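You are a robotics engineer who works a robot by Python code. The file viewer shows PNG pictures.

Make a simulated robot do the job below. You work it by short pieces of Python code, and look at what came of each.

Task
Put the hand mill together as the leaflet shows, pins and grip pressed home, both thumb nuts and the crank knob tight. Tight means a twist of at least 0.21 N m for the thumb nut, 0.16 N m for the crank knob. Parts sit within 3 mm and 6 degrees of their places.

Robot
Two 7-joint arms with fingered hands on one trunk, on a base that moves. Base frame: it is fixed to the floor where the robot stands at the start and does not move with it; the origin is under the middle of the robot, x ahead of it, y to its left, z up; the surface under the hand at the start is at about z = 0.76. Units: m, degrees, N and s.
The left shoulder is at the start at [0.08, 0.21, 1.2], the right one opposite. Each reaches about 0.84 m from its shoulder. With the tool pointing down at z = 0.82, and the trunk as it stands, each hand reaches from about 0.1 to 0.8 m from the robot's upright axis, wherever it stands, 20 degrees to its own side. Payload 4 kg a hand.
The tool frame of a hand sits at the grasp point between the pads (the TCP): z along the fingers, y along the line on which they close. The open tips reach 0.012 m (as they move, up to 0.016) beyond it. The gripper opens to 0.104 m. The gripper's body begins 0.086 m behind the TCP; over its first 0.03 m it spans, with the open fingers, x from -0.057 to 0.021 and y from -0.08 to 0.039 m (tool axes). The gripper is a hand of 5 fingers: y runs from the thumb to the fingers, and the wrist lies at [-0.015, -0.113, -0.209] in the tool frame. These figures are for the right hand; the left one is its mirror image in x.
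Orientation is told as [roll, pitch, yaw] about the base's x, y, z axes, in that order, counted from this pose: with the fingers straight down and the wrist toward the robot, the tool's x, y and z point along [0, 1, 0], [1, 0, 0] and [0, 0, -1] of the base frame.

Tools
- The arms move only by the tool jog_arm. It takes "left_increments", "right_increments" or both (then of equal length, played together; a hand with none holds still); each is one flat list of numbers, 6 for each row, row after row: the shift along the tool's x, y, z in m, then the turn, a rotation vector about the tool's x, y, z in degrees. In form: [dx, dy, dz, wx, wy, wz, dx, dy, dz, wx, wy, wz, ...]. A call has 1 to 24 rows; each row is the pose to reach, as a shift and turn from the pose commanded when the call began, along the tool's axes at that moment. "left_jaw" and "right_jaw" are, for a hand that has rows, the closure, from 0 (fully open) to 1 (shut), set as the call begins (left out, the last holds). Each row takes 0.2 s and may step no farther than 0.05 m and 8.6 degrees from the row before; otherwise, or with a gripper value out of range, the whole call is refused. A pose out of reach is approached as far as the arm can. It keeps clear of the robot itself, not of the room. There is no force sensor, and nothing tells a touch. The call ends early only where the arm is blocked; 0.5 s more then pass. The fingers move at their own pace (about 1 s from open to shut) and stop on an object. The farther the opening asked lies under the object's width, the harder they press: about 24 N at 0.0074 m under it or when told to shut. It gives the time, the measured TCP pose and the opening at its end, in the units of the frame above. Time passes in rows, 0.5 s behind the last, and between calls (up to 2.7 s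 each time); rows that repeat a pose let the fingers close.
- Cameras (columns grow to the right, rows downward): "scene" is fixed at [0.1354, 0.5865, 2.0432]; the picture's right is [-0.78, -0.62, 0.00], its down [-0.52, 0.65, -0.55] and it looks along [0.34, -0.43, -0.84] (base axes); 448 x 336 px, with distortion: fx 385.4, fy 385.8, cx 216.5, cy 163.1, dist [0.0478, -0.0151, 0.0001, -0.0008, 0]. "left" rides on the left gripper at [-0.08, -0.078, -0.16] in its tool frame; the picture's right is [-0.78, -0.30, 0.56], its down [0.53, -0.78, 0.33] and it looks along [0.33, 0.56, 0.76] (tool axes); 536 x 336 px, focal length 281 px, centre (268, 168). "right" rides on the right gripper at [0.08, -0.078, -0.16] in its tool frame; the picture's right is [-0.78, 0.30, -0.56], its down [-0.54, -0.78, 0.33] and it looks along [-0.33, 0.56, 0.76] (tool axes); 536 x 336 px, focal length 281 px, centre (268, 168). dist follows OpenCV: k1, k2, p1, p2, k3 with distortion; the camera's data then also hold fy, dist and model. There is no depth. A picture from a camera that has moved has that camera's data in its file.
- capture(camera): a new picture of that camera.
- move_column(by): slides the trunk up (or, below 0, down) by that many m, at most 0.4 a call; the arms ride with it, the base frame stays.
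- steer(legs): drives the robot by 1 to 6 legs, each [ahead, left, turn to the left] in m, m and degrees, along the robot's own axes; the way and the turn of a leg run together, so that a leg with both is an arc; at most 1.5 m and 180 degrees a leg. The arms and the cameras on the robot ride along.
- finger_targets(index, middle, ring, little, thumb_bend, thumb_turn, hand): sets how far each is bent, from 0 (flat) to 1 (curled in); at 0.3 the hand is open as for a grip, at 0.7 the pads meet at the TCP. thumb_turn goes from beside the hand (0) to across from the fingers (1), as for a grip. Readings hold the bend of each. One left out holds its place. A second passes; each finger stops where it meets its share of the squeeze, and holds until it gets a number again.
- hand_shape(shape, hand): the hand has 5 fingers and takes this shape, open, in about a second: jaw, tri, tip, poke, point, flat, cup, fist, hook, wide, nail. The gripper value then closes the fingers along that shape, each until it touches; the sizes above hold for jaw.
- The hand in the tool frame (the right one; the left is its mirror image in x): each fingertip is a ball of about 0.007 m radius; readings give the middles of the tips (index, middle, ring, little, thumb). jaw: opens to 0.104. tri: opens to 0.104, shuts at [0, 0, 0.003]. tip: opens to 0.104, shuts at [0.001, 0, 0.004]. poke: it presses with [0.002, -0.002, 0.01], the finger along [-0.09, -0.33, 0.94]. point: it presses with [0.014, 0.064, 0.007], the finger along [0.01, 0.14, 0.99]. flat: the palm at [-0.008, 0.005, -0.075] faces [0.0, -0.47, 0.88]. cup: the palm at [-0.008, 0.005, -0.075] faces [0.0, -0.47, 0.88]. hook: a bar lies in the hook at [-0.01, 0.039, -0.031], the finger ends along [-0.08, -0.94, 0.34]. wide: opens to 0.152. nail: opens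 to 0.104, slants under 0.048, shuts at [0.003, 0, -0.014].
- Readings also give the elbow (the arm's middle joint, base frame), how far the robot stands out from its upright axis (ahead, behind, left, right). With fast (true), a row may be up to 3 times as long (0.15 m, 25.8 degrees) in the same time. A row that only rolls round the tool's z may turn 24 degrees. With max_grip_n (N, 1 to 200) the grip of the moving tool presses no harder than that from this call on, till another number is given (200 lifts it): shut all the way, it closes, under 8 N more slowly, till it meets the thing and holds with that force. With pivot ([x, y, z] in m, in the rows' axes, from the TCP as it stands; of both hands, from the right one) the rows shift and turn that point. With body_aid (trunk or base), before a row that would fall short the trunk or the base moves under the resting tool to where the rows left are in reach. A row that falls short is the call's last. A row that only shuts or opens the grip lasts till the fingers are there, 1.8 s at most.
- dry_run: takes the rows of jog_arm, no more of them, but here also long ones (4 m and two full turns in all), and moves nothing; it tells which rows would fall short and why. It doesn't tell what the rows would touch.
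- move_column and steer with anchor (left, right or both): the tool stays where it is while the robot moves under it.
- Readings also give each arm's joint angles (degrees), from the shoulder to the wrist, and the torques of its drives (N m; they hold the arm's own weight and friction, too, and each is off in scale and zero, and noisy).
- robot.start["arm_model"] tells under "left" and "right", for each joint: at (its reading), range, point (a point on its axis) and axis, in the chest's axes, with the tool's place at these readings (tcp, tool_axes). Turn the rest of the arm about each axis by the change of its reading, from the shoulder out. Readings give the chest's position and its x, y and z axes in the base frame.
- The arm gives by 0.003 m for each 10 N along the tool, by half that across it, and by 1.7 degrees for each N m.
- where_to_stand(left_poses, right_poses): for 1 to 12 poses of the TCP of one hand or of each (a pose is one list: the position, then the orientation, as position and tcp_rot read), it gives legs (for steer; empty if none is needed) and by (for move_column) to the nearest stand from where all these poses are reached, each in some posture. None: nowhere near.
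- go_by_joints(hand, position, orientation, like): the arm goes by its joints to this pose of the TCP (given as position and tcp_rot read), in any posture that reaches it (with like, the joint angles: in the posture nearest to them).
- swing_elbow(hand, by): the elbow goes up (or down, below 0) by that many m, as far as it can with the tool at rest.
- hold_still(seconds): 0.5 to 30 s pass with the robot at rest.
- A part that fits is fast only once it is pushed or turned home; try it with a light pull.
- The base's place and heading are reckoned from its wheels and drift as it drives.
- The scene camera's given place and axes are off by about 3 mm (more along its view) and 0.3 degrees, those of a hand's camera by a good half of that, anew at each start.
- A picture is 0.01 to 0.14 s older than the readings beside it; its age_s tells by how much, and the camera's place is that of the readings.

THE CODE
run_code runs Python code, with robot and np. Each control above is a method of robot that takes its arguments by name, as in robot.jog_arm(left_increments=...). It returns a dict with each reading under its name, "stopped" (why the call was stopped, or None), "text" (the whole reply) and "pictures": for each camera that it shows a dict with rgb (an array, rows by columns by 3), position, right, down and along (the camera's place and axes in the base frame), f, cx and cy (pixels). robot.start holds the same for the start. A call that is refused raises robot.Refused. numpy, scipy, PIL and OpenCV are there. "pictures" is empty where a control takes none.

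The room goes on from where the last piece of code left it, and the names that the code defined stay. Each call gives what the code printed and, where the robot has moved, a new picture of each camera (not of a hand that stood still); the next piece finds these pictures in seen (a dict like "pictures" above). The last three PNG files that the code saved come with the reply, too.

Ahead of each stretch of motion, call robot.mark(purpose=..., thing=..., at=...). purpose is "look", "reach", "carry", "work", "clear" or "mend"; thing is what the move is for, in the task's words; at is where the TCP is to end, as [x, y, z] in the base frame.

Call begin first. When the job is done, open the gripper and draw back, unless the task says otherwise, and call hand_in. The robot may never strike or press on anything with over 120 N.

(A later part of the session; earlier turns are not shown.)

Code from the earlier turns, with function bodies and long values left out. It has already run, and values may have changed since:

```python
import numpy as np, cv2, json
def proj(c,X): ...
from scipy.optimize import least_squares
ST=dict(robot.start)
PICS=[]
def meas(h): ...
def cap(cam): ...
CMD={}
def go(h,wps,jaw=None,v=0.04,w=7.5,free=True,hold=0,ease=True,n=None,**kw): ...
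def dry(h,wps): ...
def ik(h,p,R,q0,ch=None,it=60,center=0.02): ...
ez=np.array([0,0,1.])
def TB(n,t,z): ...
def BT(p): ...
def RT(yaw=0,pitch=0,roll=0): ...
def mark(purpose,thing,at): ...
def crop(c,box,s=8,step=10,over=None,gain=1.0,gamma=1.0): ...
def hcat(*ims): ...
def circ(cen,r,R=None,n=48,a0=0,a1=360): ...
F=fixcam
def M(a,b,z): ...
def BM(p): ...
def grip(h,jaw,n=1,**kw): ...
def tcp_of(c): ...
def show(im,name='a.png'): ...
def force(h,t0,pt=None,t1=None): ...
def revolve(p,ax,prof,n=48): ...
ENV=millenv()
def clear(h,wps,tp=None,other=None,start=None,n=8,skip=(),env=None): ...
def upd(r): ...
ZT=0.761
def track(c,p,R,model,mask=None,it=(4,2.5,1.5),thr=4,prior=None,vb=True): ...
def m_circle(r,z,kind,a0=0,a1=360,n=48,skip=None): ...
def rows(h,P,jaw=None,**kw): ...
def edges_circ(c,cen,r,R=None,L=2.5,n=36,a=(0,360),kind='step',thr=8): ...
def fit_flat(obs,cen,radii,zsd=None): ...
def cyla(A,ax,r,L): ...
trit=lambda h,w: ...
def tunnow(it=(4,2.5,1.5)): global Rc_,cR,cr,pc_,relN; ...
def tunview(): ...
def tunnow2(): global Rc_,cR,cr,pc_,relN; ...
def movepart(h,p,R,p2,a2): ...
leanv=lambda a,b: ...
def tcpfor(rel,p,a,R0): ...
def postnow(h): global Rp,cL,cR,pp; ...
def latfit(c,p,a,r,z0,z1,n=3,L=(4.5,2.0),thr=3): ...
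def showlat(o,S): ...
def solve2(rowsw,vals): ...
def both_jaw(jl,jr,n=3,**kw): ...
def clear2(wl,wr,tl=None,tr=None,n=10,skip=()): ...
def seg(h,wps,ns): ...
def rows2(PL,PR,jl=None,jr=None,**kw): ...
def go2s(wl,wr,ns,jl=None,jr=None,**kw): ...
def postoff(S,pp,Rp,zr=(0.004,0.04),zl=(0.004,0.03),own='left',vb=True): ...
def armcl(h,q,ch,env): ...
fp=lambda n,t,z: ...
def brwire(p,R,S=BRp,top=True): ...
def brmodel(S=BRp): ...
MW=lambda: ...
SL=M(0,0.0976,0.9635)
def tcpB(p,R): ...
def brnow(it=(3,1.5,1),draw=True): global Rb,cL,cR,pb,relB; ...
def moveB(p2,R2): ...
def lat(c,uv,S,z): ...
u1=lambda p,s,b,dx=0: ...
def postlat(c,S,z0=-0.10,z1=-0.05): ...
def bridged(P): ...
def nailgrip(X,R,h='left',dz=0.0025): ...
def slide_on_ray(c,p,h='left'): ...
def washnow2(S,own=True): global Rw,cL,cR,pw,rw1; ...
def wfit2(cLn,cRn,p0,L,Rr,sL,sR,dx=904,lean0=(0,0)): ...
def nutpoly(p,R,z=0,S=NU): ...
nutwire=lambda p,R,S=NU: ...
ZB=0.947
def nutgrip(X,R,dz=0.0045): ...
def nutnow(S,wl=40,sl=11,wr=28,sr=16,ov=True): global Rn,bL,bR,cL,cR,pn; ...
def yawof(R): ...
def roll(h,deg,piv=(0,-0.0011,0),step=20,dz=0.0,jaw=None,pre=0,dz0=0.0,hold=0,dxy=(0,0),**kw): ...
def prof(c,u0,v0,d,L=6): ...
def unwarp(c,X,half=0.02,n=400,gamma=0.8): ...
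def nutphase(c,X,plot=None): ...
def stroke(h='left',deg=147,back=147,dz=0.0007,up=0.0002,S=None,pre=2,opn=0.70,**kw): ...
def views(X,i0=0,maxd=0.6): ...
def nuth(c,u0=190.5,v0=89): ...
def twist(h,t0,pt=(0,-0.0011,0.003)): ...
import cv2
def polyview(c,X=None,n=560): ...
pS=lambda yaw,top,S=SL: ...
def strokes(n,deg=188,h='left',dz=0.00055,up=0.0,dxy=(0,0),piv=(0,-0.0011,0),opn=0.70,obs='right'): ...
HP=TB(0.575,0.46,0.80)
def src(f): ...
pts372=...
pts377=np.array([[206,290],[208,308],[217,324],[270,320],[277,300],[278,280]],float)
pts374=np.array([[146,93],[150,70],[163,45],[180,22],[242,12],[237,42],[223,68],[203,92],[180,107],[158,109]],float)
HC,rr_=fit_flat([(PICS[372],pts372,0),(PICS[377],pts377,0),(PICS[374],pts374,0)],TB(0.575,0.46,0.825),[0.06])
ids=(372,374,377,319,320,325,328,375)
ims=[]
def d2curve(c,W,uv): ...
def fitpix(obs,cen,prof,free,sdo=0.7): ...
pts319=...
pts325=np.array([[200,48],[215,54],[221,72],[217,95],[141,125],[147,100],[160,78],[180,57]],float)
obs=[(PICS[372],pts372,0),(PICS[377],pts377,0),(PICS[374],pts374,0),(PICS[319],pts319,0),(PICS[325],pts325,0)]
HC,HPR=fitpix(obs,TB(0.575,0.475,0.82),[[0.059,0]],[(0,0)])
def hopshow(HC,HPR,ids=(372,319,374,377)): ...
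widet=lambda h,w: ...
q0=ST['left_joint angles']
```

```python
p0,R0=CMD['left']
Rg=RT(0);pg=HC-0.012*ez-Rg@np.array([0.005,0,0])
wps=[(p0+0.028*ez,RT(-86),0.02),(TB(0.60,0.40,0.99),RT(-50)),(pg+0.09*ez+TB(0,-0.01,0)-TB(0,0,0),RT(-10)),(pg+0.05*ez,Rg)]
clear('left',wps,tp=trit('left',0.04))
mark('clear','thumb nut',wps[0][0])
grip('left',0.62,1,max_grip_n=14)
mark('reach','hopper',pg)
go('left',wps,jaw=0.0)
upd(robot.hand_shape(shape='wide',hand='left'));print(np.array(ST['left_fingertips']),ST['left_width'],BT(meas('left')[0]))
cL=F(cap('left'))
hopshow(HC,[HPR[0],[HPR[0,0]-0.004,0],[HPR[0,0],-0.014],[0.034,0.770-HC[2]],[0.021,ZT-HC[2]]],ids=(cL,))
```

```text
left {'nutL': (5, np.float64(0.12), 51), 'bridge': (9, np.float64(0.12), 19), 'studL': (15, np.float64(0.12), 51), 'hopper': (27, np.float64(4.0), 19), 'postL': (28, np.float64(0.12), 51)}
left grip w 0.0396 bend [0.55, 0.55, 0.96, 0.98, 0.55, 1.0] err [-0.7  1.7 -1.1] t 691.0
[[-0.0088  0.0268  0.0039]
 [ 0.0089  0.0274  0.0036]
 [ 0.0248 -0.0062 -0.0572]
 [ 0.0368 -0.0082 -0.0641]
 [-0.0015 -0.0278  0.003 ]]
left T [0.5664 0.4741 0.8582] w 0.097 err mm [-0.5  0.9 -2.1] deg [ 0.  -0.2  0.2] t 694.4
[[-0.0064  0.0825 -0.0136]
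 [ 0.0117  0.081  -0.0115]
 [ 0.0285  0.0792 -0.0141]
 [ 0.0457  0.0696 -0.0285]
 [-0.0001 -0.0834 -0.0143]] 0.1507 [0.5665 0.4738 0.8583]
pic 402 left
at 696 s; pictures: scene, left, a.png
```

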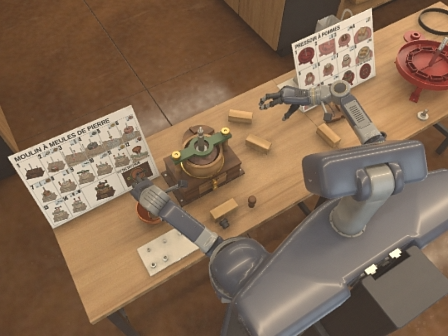

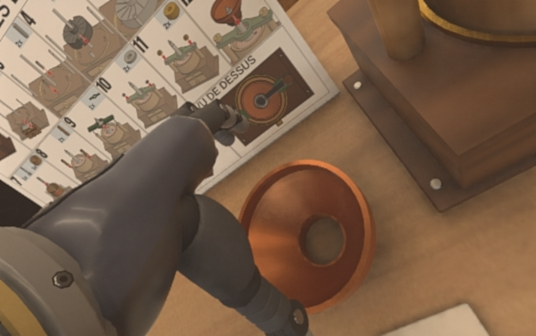

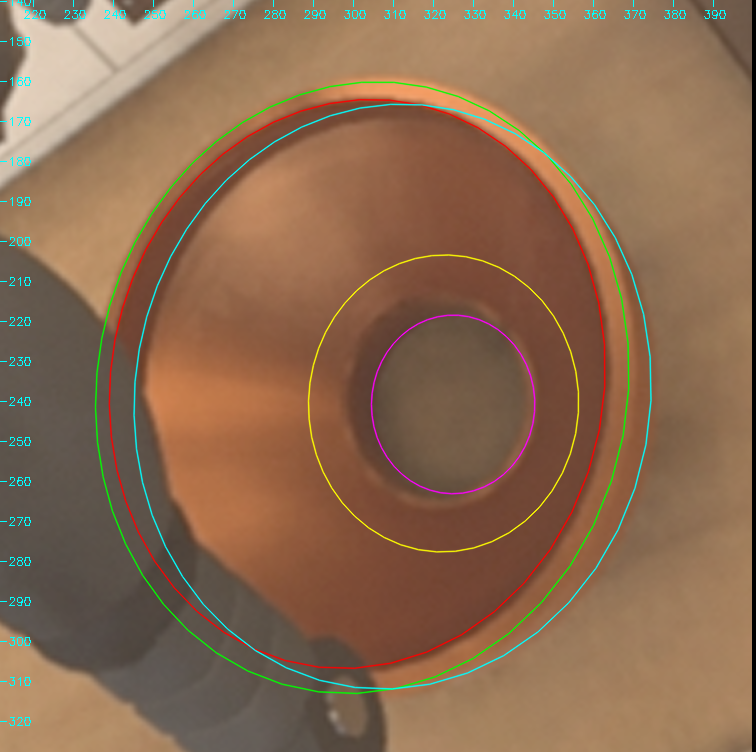

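```python
e0=edges_circ(cL,HC+TB(0.001,-0.0005,0)-TB(0,0,0),HPR[0,0]-0.004,L=2.2,n=60);e0=e0[e0[:,1]<285];e0=e0[(e0[:,0]>250)|(e0[:,1]<215)]
print(len(e0))
obs2=obs+[(cL,e0,1),(cL,np.array([[308,159],[330,163.5],[346,174],[285,162.5],[262,177],[248,196]],float),0)]
HC,HPR=fitpix(obs2,HC,[[0.0593,0],[0.0553,0]],[(0,0),(1,0)])
hopshow(HC,[HPR[0],HPR[1],[HPR[0,0],-0.014],[0.0225,0.773-HC[2]],[0.021,ZT-HC[2]]],ids=(cL,))
```

```text
31
T [0.5658 0.4776 0.8231] [[59.2, 0.0], [55.4, 0.0]] sd [0.73 0.38 0.52 0.23 0.29] offs [ 0.2 -0.1  0.3  0.7 -0.5  0.4  0.3  1.4  1.5  0.4 -0.2 -0.5] med 0.28
at 696 s; pictures: a.png
```

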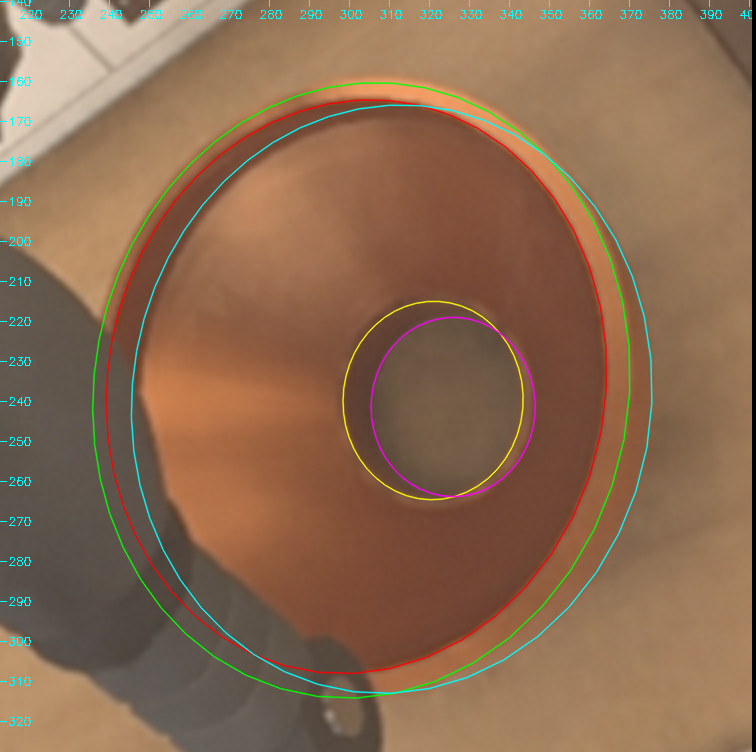

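```python
Rg=RT(0);pg=HC+TB(0.0005,0,-0.009)-TB(0,0,0)-Rg@np.array([0.005,0,0])
go('left',[(pg+0.015*ez,Rg,0.025),(pg,Rg,0.012)],hold=1)
T0=np.array(ST['left_joint torques'])
grip('left',1,3,max_grip_n=12)
cL=F(cap('left'))
print(force('left',T0))
hopshow(HC,[HPR[0],HPR[1],[HPR[0,0],-0.014],[0.0225,0.773-HC[2]],[0.0225,ZT-HC[2]]],ids=(cL,))
```

```text
left T [0.5674 0.4724 0.8139] w 0.1518 err mm [ 1.1 -0.2 -0.2] deg [-0.1 -0.1  0.2] t 697.0
left grip w 0.1138 bend [0.28, 0.28, 0.31, 0.33, 0.19, 0.96] err [-1.2  1.5  0. ] t 699.5
[[-0.0049  0.0635 -0.0002]
 [ 0.0103  0.0623  0.003 ]
 [ 0.0278  0.0582  0.0002]
 [ 0.0434  0.0546 -0.0175]
 [-0.0007 -0.064  -0.0012]]
pic 403 left
(array([ 1.8, -0.6, -3.4]), array([-0.1,  0. , -0.1, -0. , -0. , -0. ,  0. ]))
at 700 s; pictures: scene, left, a.png
```

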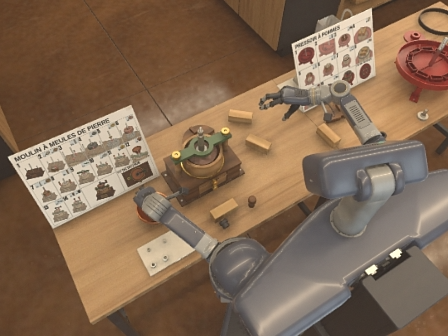

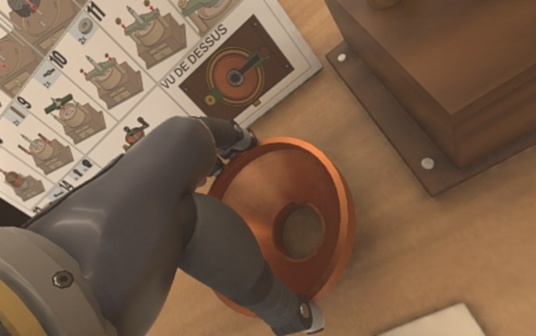

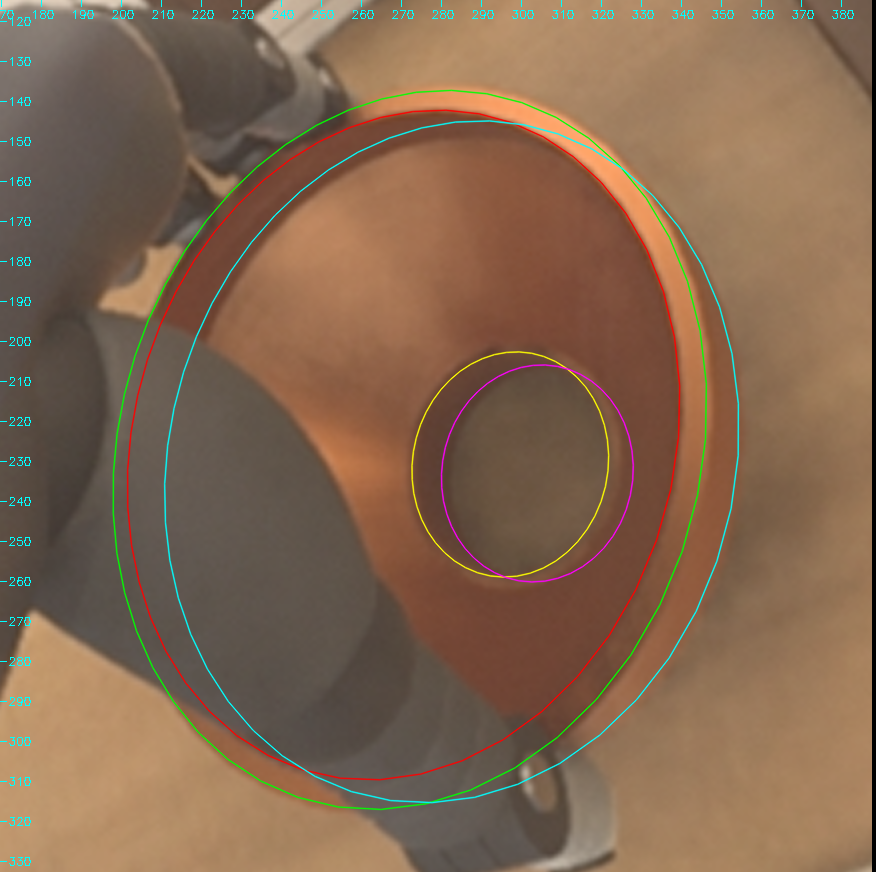

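```python
def hopmodel(R):
    # angles in the part's frame; the thumb and palm hide some of it, the mask takes care of that
    return m_circle(0.0554,0,'step',n=72)+m_circle(0.0592,0,'step',n=72)+m_circle(0.0554,-0.014,'step',n=48)+m_circle(0.0225,-0.050,'step',n=40)
def skinmask(c):
    g=c['rgb'].astype(float);sat=(g[...,0]-g[...,2])/(g[...,0]+1);m=(sat<0.27).astype(np.uint8);return cv2.dilate(m,np.ones((7,7),np.uint8))>0
pt,Rt=tcp_of(cL);ph_,Rh_=track(cL,HC,np.eye(3),hopmodel(None),mask=skinmask(cL),it=(2.0,1.5,1.2));relH0=(Rt.T@(ph_-pt),Rt.T@Rh_);print(relH0[0],relH0[1][:,2])
relH=(Rt.T@(HC-pt),Rt.T)
p0,R0=CMD['left']
mark('carry','hopper',M(0,0,0.991))
go('left',[(p0+0.04*ez,R0,0.012)])
cL=F(cap('left'));pt,Rt=tcp_of(cL);ph_,Rh_=track(cL,pt+Rt@relH0[0],Rt@relH0[1],hopmodel(None),mask=skinmask(cL),it=(3,2.0,1.2));relH1=(Rt.T@(ph_-pt),Rt.T@Rh_);print(relH1[0],relH1[1][:,2]);print(force('left',T0),np.array(ST['left_fingertips']).tolist())
def hopwire(p,R): return [circ(p,0.0592,R),circ(p,0.0554,R),(circ(p-0.050*R[:,2],0.0225,R),(255,255,0)),(circ(p-0.062*R[:,2],0.0225,R),(255,0,255))]
show(crop(cL,(170,115,390,335),s=4,over=hopwire(pt+Rt@relH[0],Rt@relH[1]),gamma=0.8),'a.png')
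```

```text
n 124 med 0.3 sd [ 0.07  0.06  0.13  0.13  0.08 11.38] | T [0.565  0.477  0.8242] lean [-0.3  0. ] heading 20.5
[ 0.0036 -0.0007 -0.0103] [ 0.0006 -0.006  -1.    ]
left T [0.5656 0.4717 0.8529] w 0.1127 err mm [-0.9 -0.9 -1.1] deg [ 0.  -0.1  0.2] t 701.0
pic 404 left
n 112 med 0.21 sd [0.68 0.36 1.06 0.14 0.12 2.23] | T [0.5636 0.4751 0.8656] lean [-0.5 -0.4] heading 10.1
[ 0.0024 -0.0025 -0.0124] [-0.0061 -0.0088 -0.9999]
(array([-1.3,  0. ,  2.4]), array([-0.2, -0.7,  0.3,  0.2,  0. ,  0. ,  0. ])) [[-0.0055, 0.0634, 0.0006], [0.0109, 0.0612, 0.0029], [0.0281, 0.0567, -0.0001], [0.0434, 0.0546, -0.0175], [-0.0004, -0.0663, -0.0009]]
at 701 s; pictures: scene, left, a.png
```

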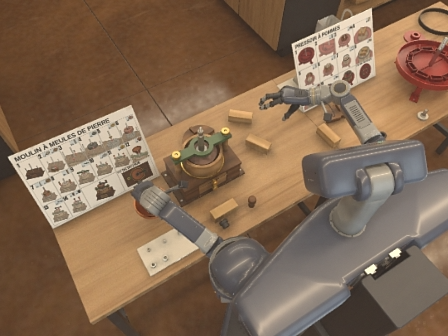

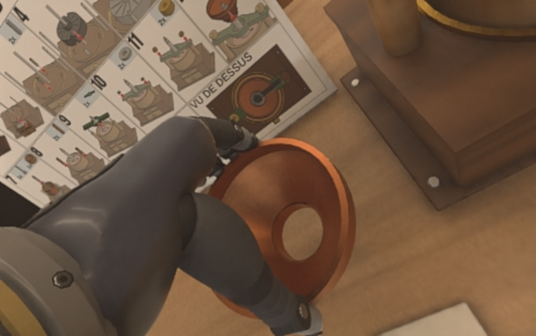

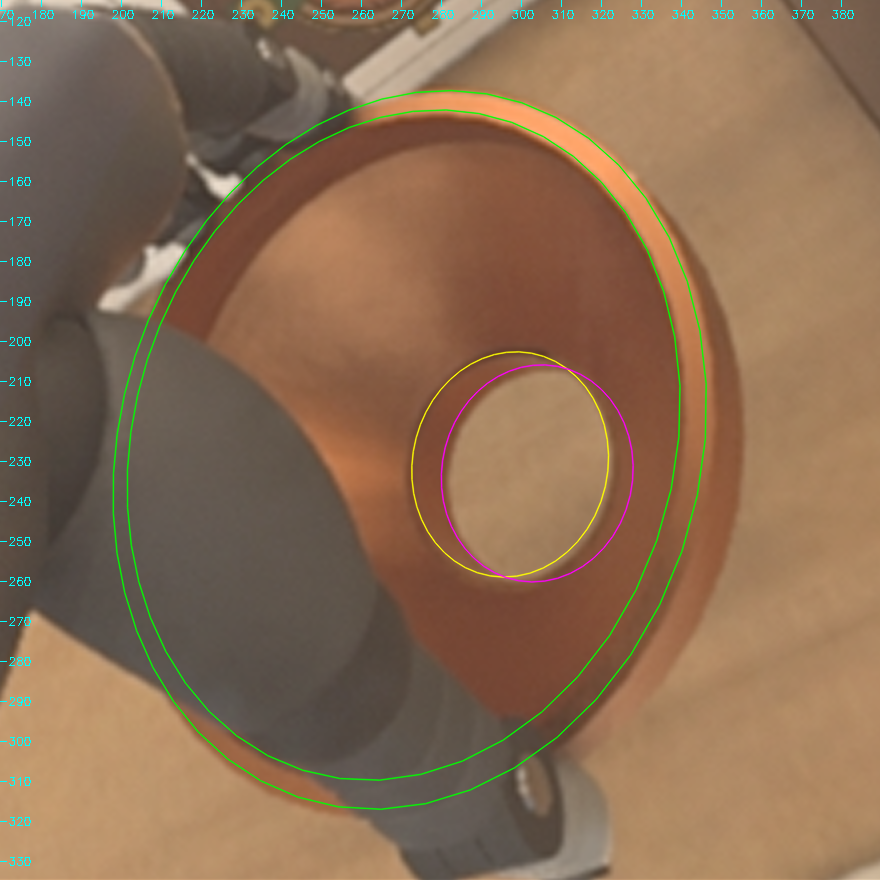

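```python
relH=(np.array([0.0034,-0.0016,-0.0098]),relH[1])
pH=lambda ztop,R=RT(0),d=(0,0):(M(d[0],d[1],ztop)-R@relH[0],R)
wps=[(TB(0.575,0.462,1.02),RT(0)),(TB(0.60,0.385,1.105),RT(0)),pH(1.127,d=(0,0.03)),pH(1.120),pH(1.08),pH(1.02)]
# hopper's own clearance
worst={}
P_=[CMD['left']]+wps
for i in range(len(P_)-1):
    for u_ in np.linspace(0,1,9):
        p_=P_[i][0]*(1-u_)+P_[i+1][0]*u_+RT(0)@relH[0];W=revolve(p_,ez,[(0.0592,0),(0.0592,-0.014),(0.045,-0.032),(0.034,-0.053),(0.0255,-0.062),(0.0225,-0.062),(0.0225,-0.05)])
        for k_,f_ in ENV.items():
            if k_ in('hopper','table'): continue
            d_=f_(W).min()
            if d_<worst.get(k_,(0.03,))[0]: worst[k_]=(round(d_,4),i+u_)
print(worst)
clear('left',wps,tp=widet('left',0.113),skip=('hopper',))
print(dry('left',wps+[pH(1.0)])['text'][:400])
```

```text
{'spindle': (np.float64(0.017), np.float64(6.0)), 'sleeve': (np.float64(0.0117), np.float64(6.0)), 'bridge': (np.float64(0.011), np.float64(6.0))}
left {}
every row is in reach
left fingertips at the last pose, as now bent (base frame): [[0.732, -0.033, 0.99], [0.737, -0.017, 0.987], [0.738, 0.001, 0.99], [0.741, 0.016, 1.008], [0.613, 0.018, 0.991]]
every row is in reach
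left fingertips at the last pose, as now bent (base frame): [[0.732, -0.033, 0.99], [0.737, -0.017, 0.987], [0.738, 0.001, 0.99], [0.741, 0.016, 1.008], [0.613, 0.018, 0.991]]
at 701 s; pictures: scene
```

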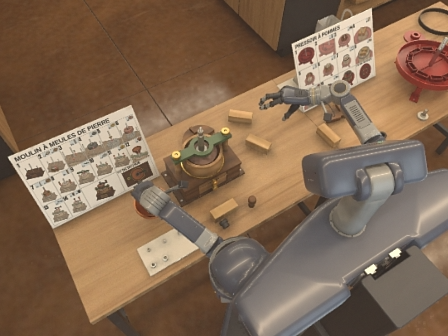

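```python
go('left',[wps[0]+(0.035,),wps[1]+(0.03,),wps[2]+(0.03,),wps[3]+(0.012,),pH(1.095)+(0.012,),pH(1.021)+(0.018,)],hold=1)
cL=F(cap('left'));cR=F(cap('right'));pt,Rt=tcp_of(cL);T0=np.array(ST['left_joint torques'])
ph_,Rh_=track(cL,pt+Rt@relH1[0],Rt@relH1[1],hopmodel(None),mask=skinmask(cL),it=(3,2.0,1.2));print(Rt.T@(ph_-pt),Rt.T@Rh_[:,2])
pn,Rn=pt+Rt@relH[0],Rt@relH[1];print(BM(pn))
ringw=[(circ(M(0,0,ZB),0.0266),(255,0,0)),(circ(M(0,0,ZB),0.0418),(255,0,0))]
spw=lambda p,R:[circ(p-0.062*R[:,2],0.0255,R),circ(p-0.053*R[:,2],0.034,R)]
u_,v_=proj(cR,M(0,0,0.96)[None])[0];bR=(int(u_-55),int(max(0,v_-55)),int(u_+55),int(v_+45))
show(hcat(crop(cL,(250,180,360,290),s=8,over=hopwire(pn,Rn)+ringw,gamma=0.7),crop(cR,bR,s=8,over=spw(pn,Rn)+ringw,gamma=0.7)),'b.png')
show(hcat(crop(cL,(250,180,360,290),s=8,gamma=0.7),crop(cR,bR,s=8,gamma=0.7)),'a.png')
```

```text
left T [0.6313 0.2392 1.009 ] w 0.1138 err mm [ 1.   2.  -2.2] deg [ 0.  -0.1  0.2] t 705.9
pic 405 left
pic 406 right
n 62 med 0.39 sd [0.82 0.43 1.23 0.23 0.19 3.95] | T [0.6263 0.2384 1.0299] lean [3.4 1.3] heading 22.5
[-0.0005 -0.0052 -0.0208] [ 0.0231  0.0601 -0.9979]
[0.0012 0.0016 1.0189]
at 706 s; pictures: scene, left, b.png, a.png
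```

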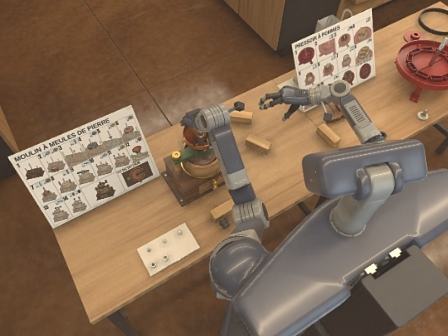

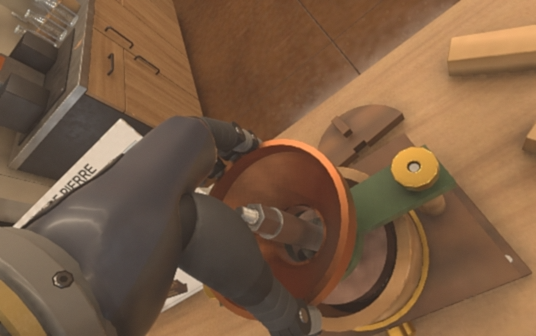

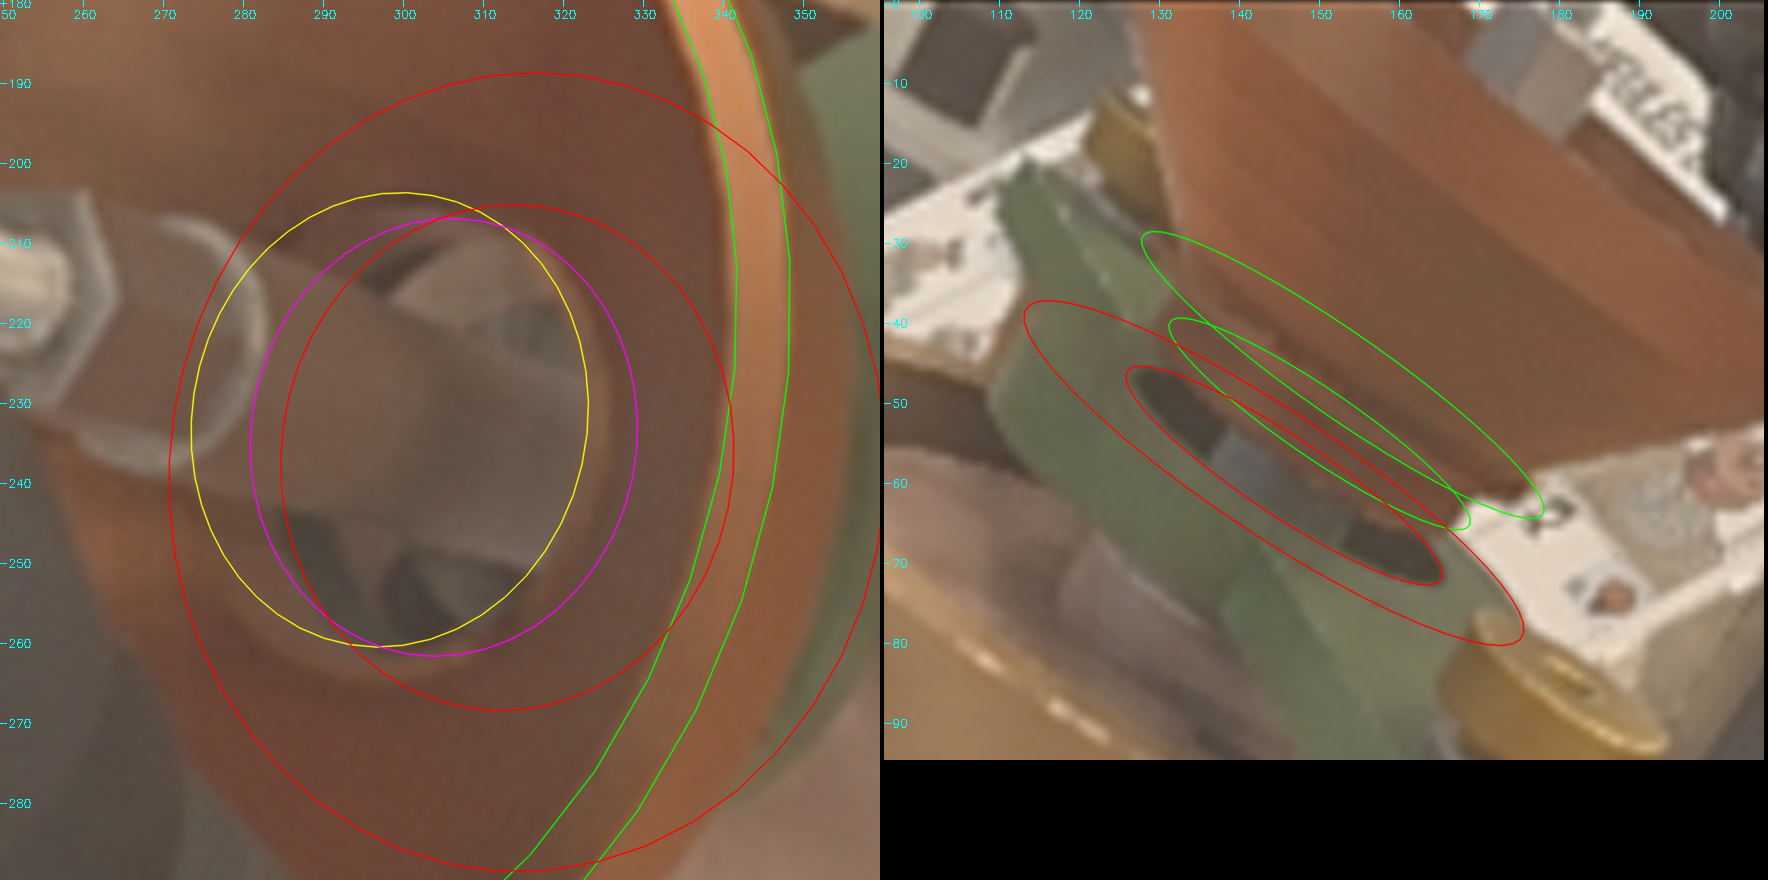

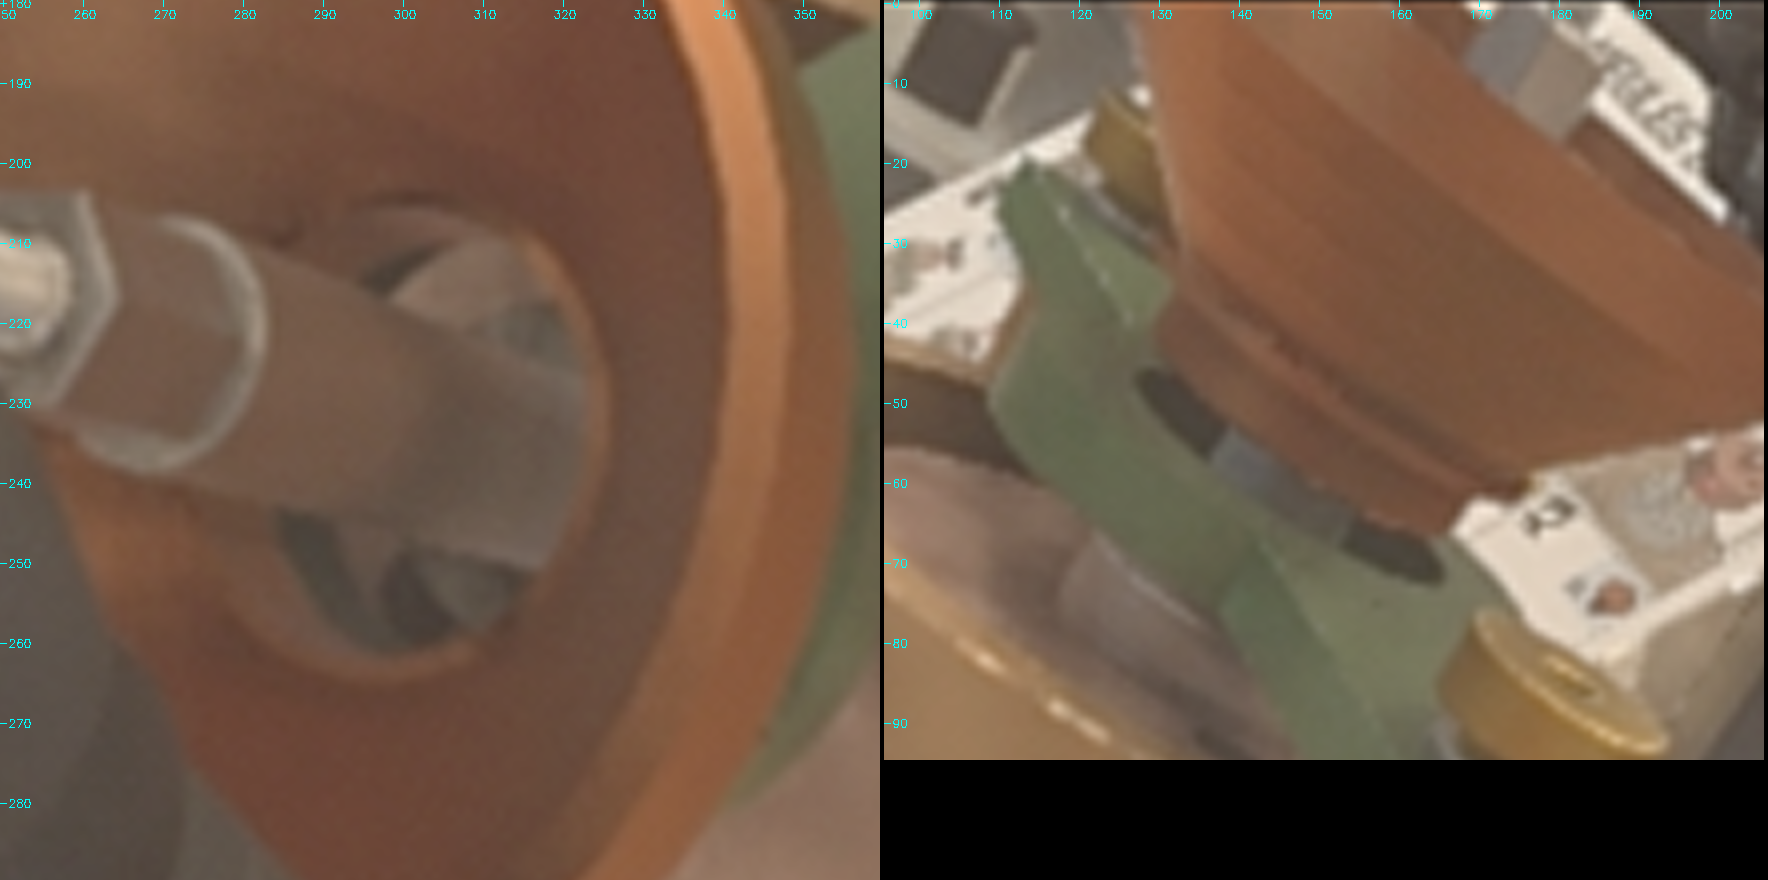

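```python
p0,R0=CMD['left'];sh=TB(0.0016,-0.0004,0)-TB(0,0,0)
rows('left',[(p0+sh-k_*ez,R0) for k_ in (0.001,0.004,0.007,0.010,0.013)])
print(force('left',T0))
cL=F(cap('left'));cR=F(cap('right'))
show(hcat(crop(cL,(250,180,360,290),s=8,gamma=0.7),crop(cR,bR,s=8,gamma=0.7)),'a.png')
```

```text
left T [0.6314 0.2377 0.9964] w 0.1138 err [-0.9  0.4 -1.5] stopped None t 707.1
(array([-0.5,  0.5,  0.7]), array([-0. ,  0.1,  0.3,  0. , -0. , -0. ,  0. ]))
pic 407 left
pic 408 right
at 707 s; pictures: scene, left, a.png
```

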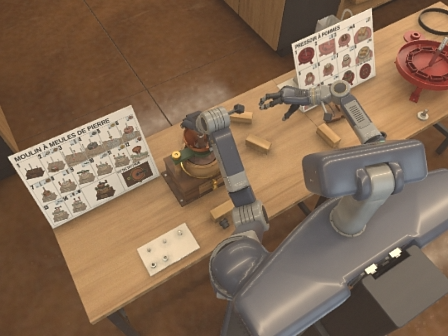

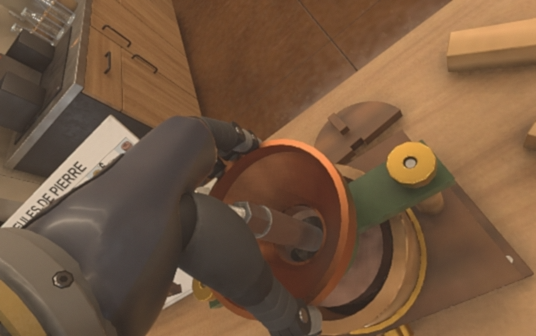

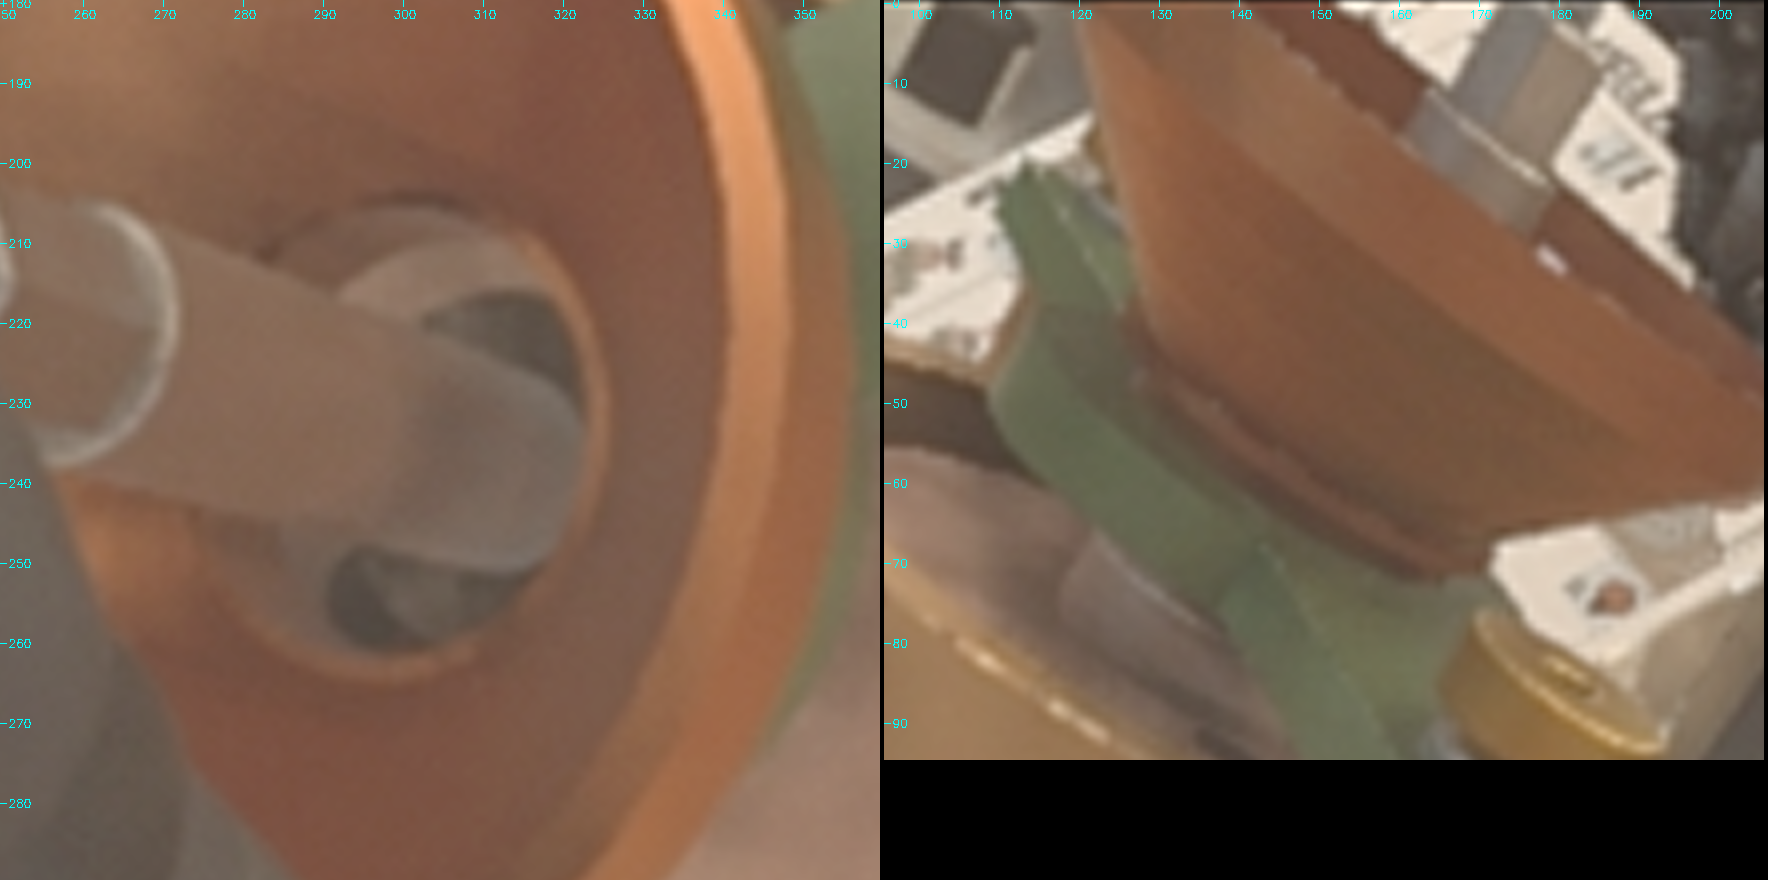

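```python
p0,R0=CMD['left']
rows('left',[(p0-k_*ez,R0) for k_ in (0.002,0.004,0.006)])
print(force('left',T0))
cL=F(cap('left'));cR=F(cap('right'))
show(hcat(crop(cL,(250,180,360,290),s=8,gamma=0.7),crop(cR,bR,s=8,gamma=0.7)),'a.png')
```

```text
left T [0.6321 0.2373 0.9913] w 0.1143 err [-0.3  0.  -0.6] stopped None t 708.3
(array([-0.4,  0.5,  0.5]), array([-0.3,  0.4,  0.1, -0.2, -0. , -0. ,  0. ]))
pic 409 left
pic 410 right
at 708 s; pictures: scene, left, a.png
```

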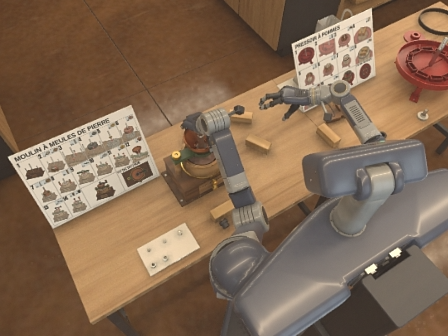

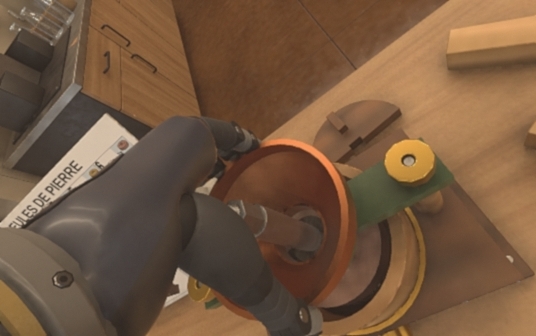

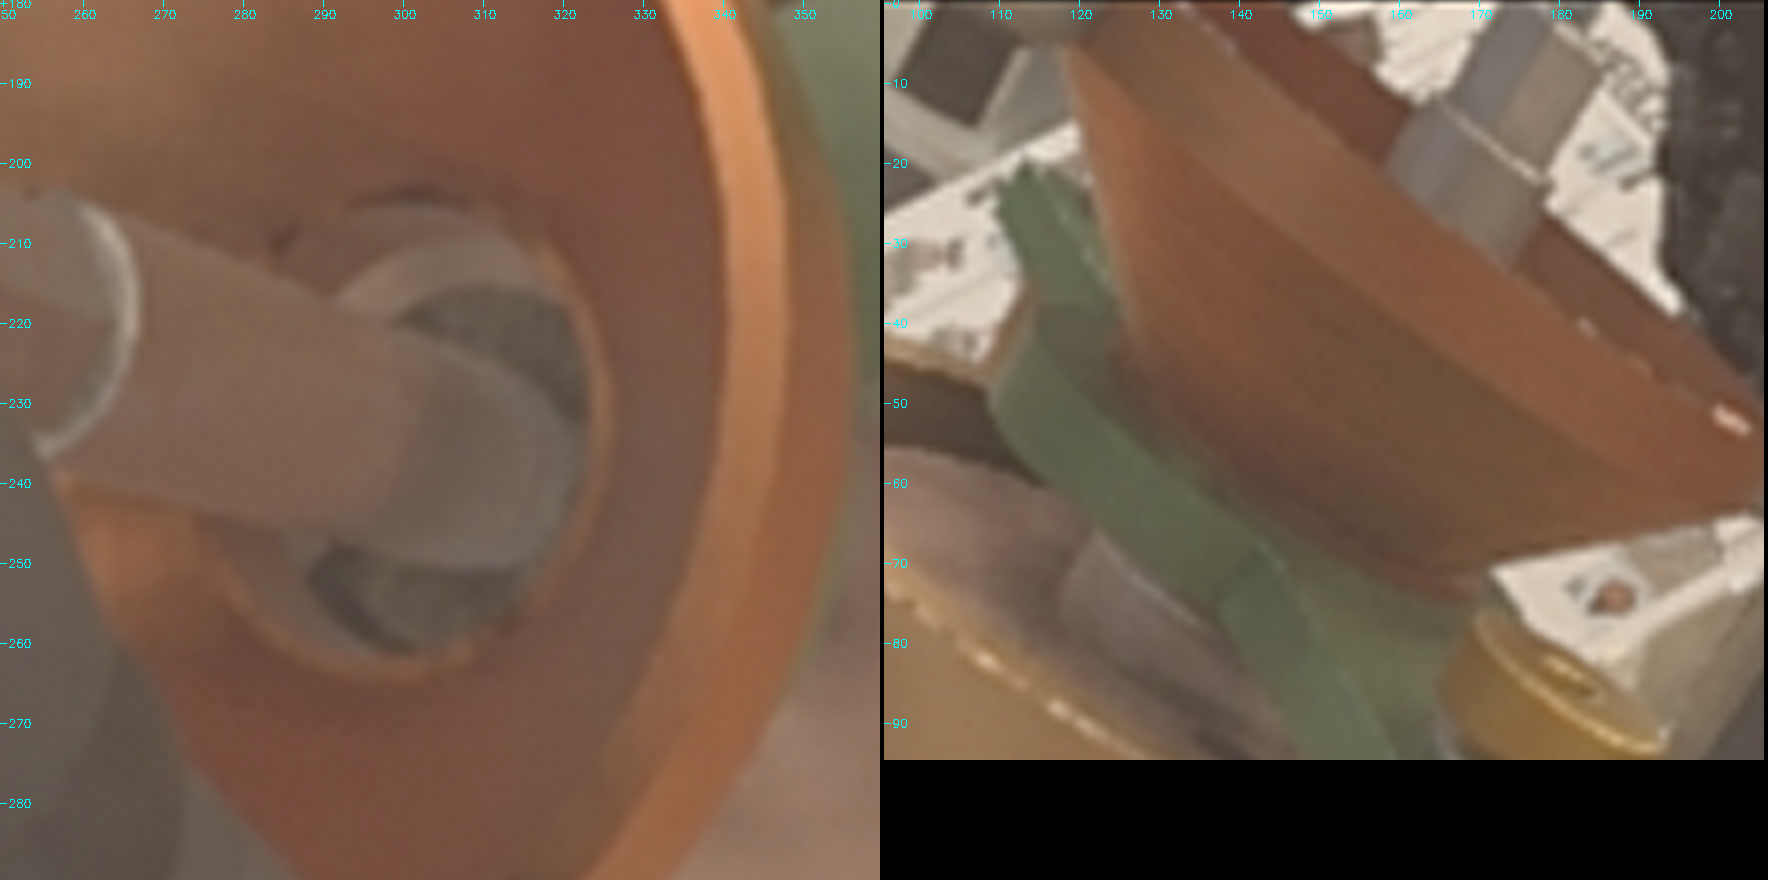

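```python
p0,R0=CMD['left']
rows('left',[(p0-k_*ez,R0) for k_ in (0.002,0.0035)])
print(force('left',T0))
cL=F(cap('left'));cR=F(cap('right'))
show(hcat(crop(cL,(250,180,360,290),s=8,gamma=0.7),crop(cR,bR,s=8,gamma=0.7)),'a.png')
```

```text
left T [0.6321 0.2369 0.9911] w 0.1129 err [-0.2 -0.4  2.7] stopped None t 709.1
(array([ 1. , -0.5, -5.8]), array([-0.2, -0.3,  0.5,  0.4,  0. ,  0. ,  0. ]))
pic 411 left
pic 412 right
at 709 s; pictures: scene, a.png
```

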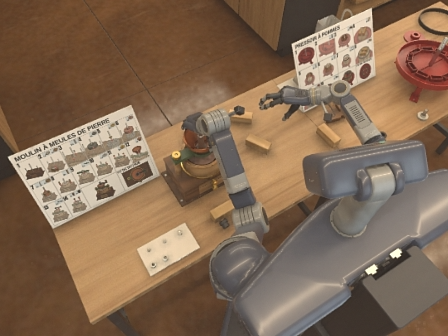

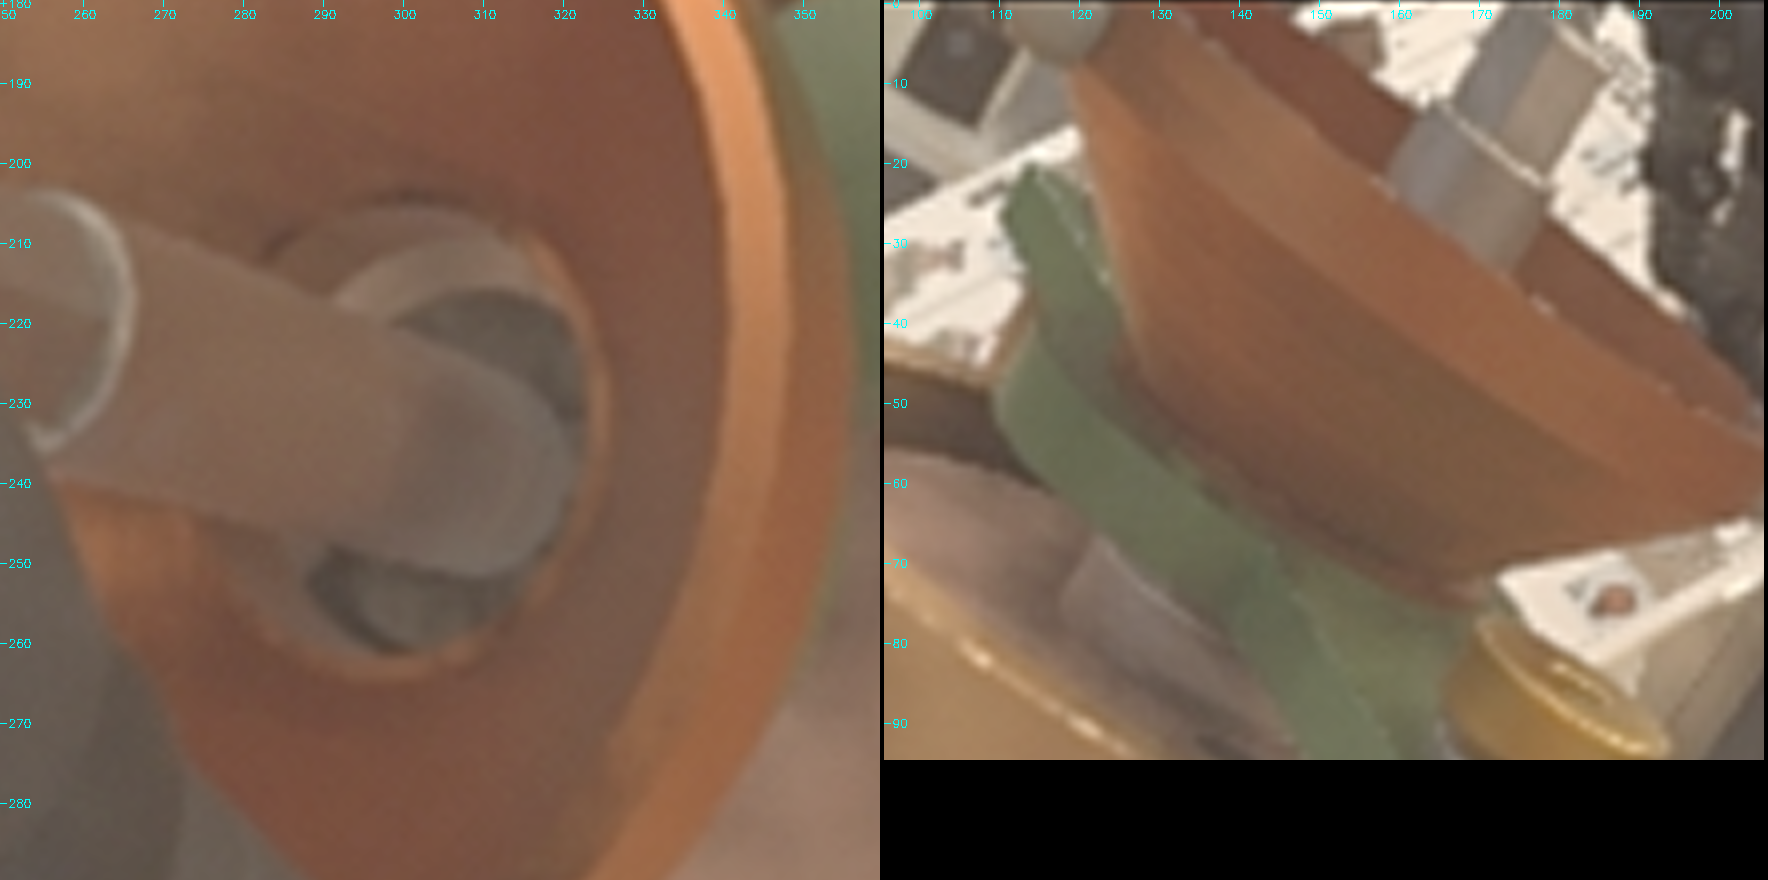

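```python
CK=TB(0.46,-0.474,0.77)
vs=views(CK,0,2.0);print(sorted(vs,key=lambda x:x[1])[:25])
show(hcat(crop(PICS[402],(190,40,330,160),s=7,gamma=0.8),crop(PICS[403],(100,10,330,160),s=4,gamma=0.8)),'a.png')
```

```text
[(164, 0.233, 71, 420, 189), (165, 0.246, 71, 414, 192), (163, 0.255, 74, 402, 200), (166, 0.303, 59, 371, 195), (158, 0.327, 55, 369, 296), (161, 0.327, 55, 369, 296), (149, 0.357, 46, 400, 247), (167, 0.541, 34, 487, 102), (119, 0.841, 16, 423, 81), (121, 0.842, 17, 421, 82), (106, 0.875, 17, 453, 118), (108, 0.875, 18, 492, 90), (104, 0.878, 17, 452, 118), (100, 0.879, 18, 448, 121), (102, 0.879, 17, 450, 119), (98, 0.89, 17, 417, 139), (172, 0.894, 31, 496, 86), (171, 0.897, 32, 497, 85), (170, 0.898, 32, 496, 86), (168, 0.912, 33, 486, 94), (0, 1.749, 46, 370, 127), (3, 1.749, 46, 370, 127), (46, 1.749, 46, 370, 127), (94, 1.749, 46, 370, 127), (117, 1.749, 46, 370, 127)]
at 709 s; pictures: a.png
```

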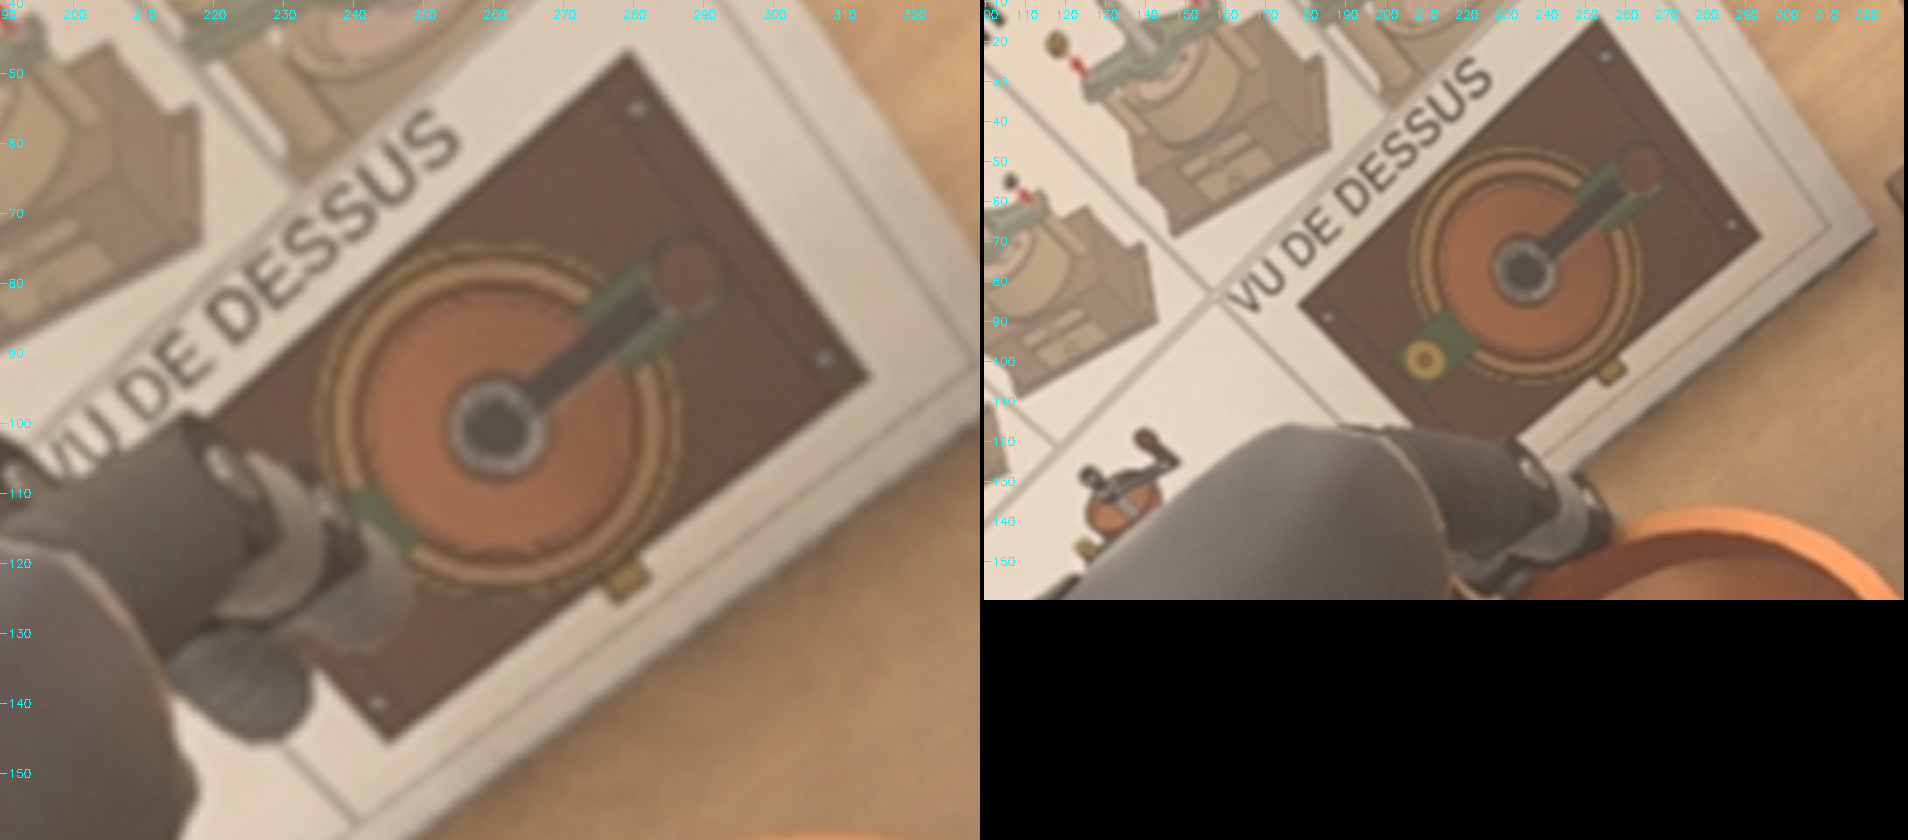

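```python
ims=[]
for i in (164,163,166,149):
    c=PICS[i];u_,v_=proj(c,CK[None])[0];hw=int(281*0.085/((CK-c['position'])@c['along']))+2
    ims.append(crop(c,(int(u_-hw),int(v_-hw),int(u_+hw),int(v_+hw)),s=max(1,int(480/hw)),gamma=0.6))
show(hcat(*ims[:2]),'a.png');show(hcat(*ims[2:]),'b.png')
```

```text
at 709 s; pictures: a.png, b.png
```

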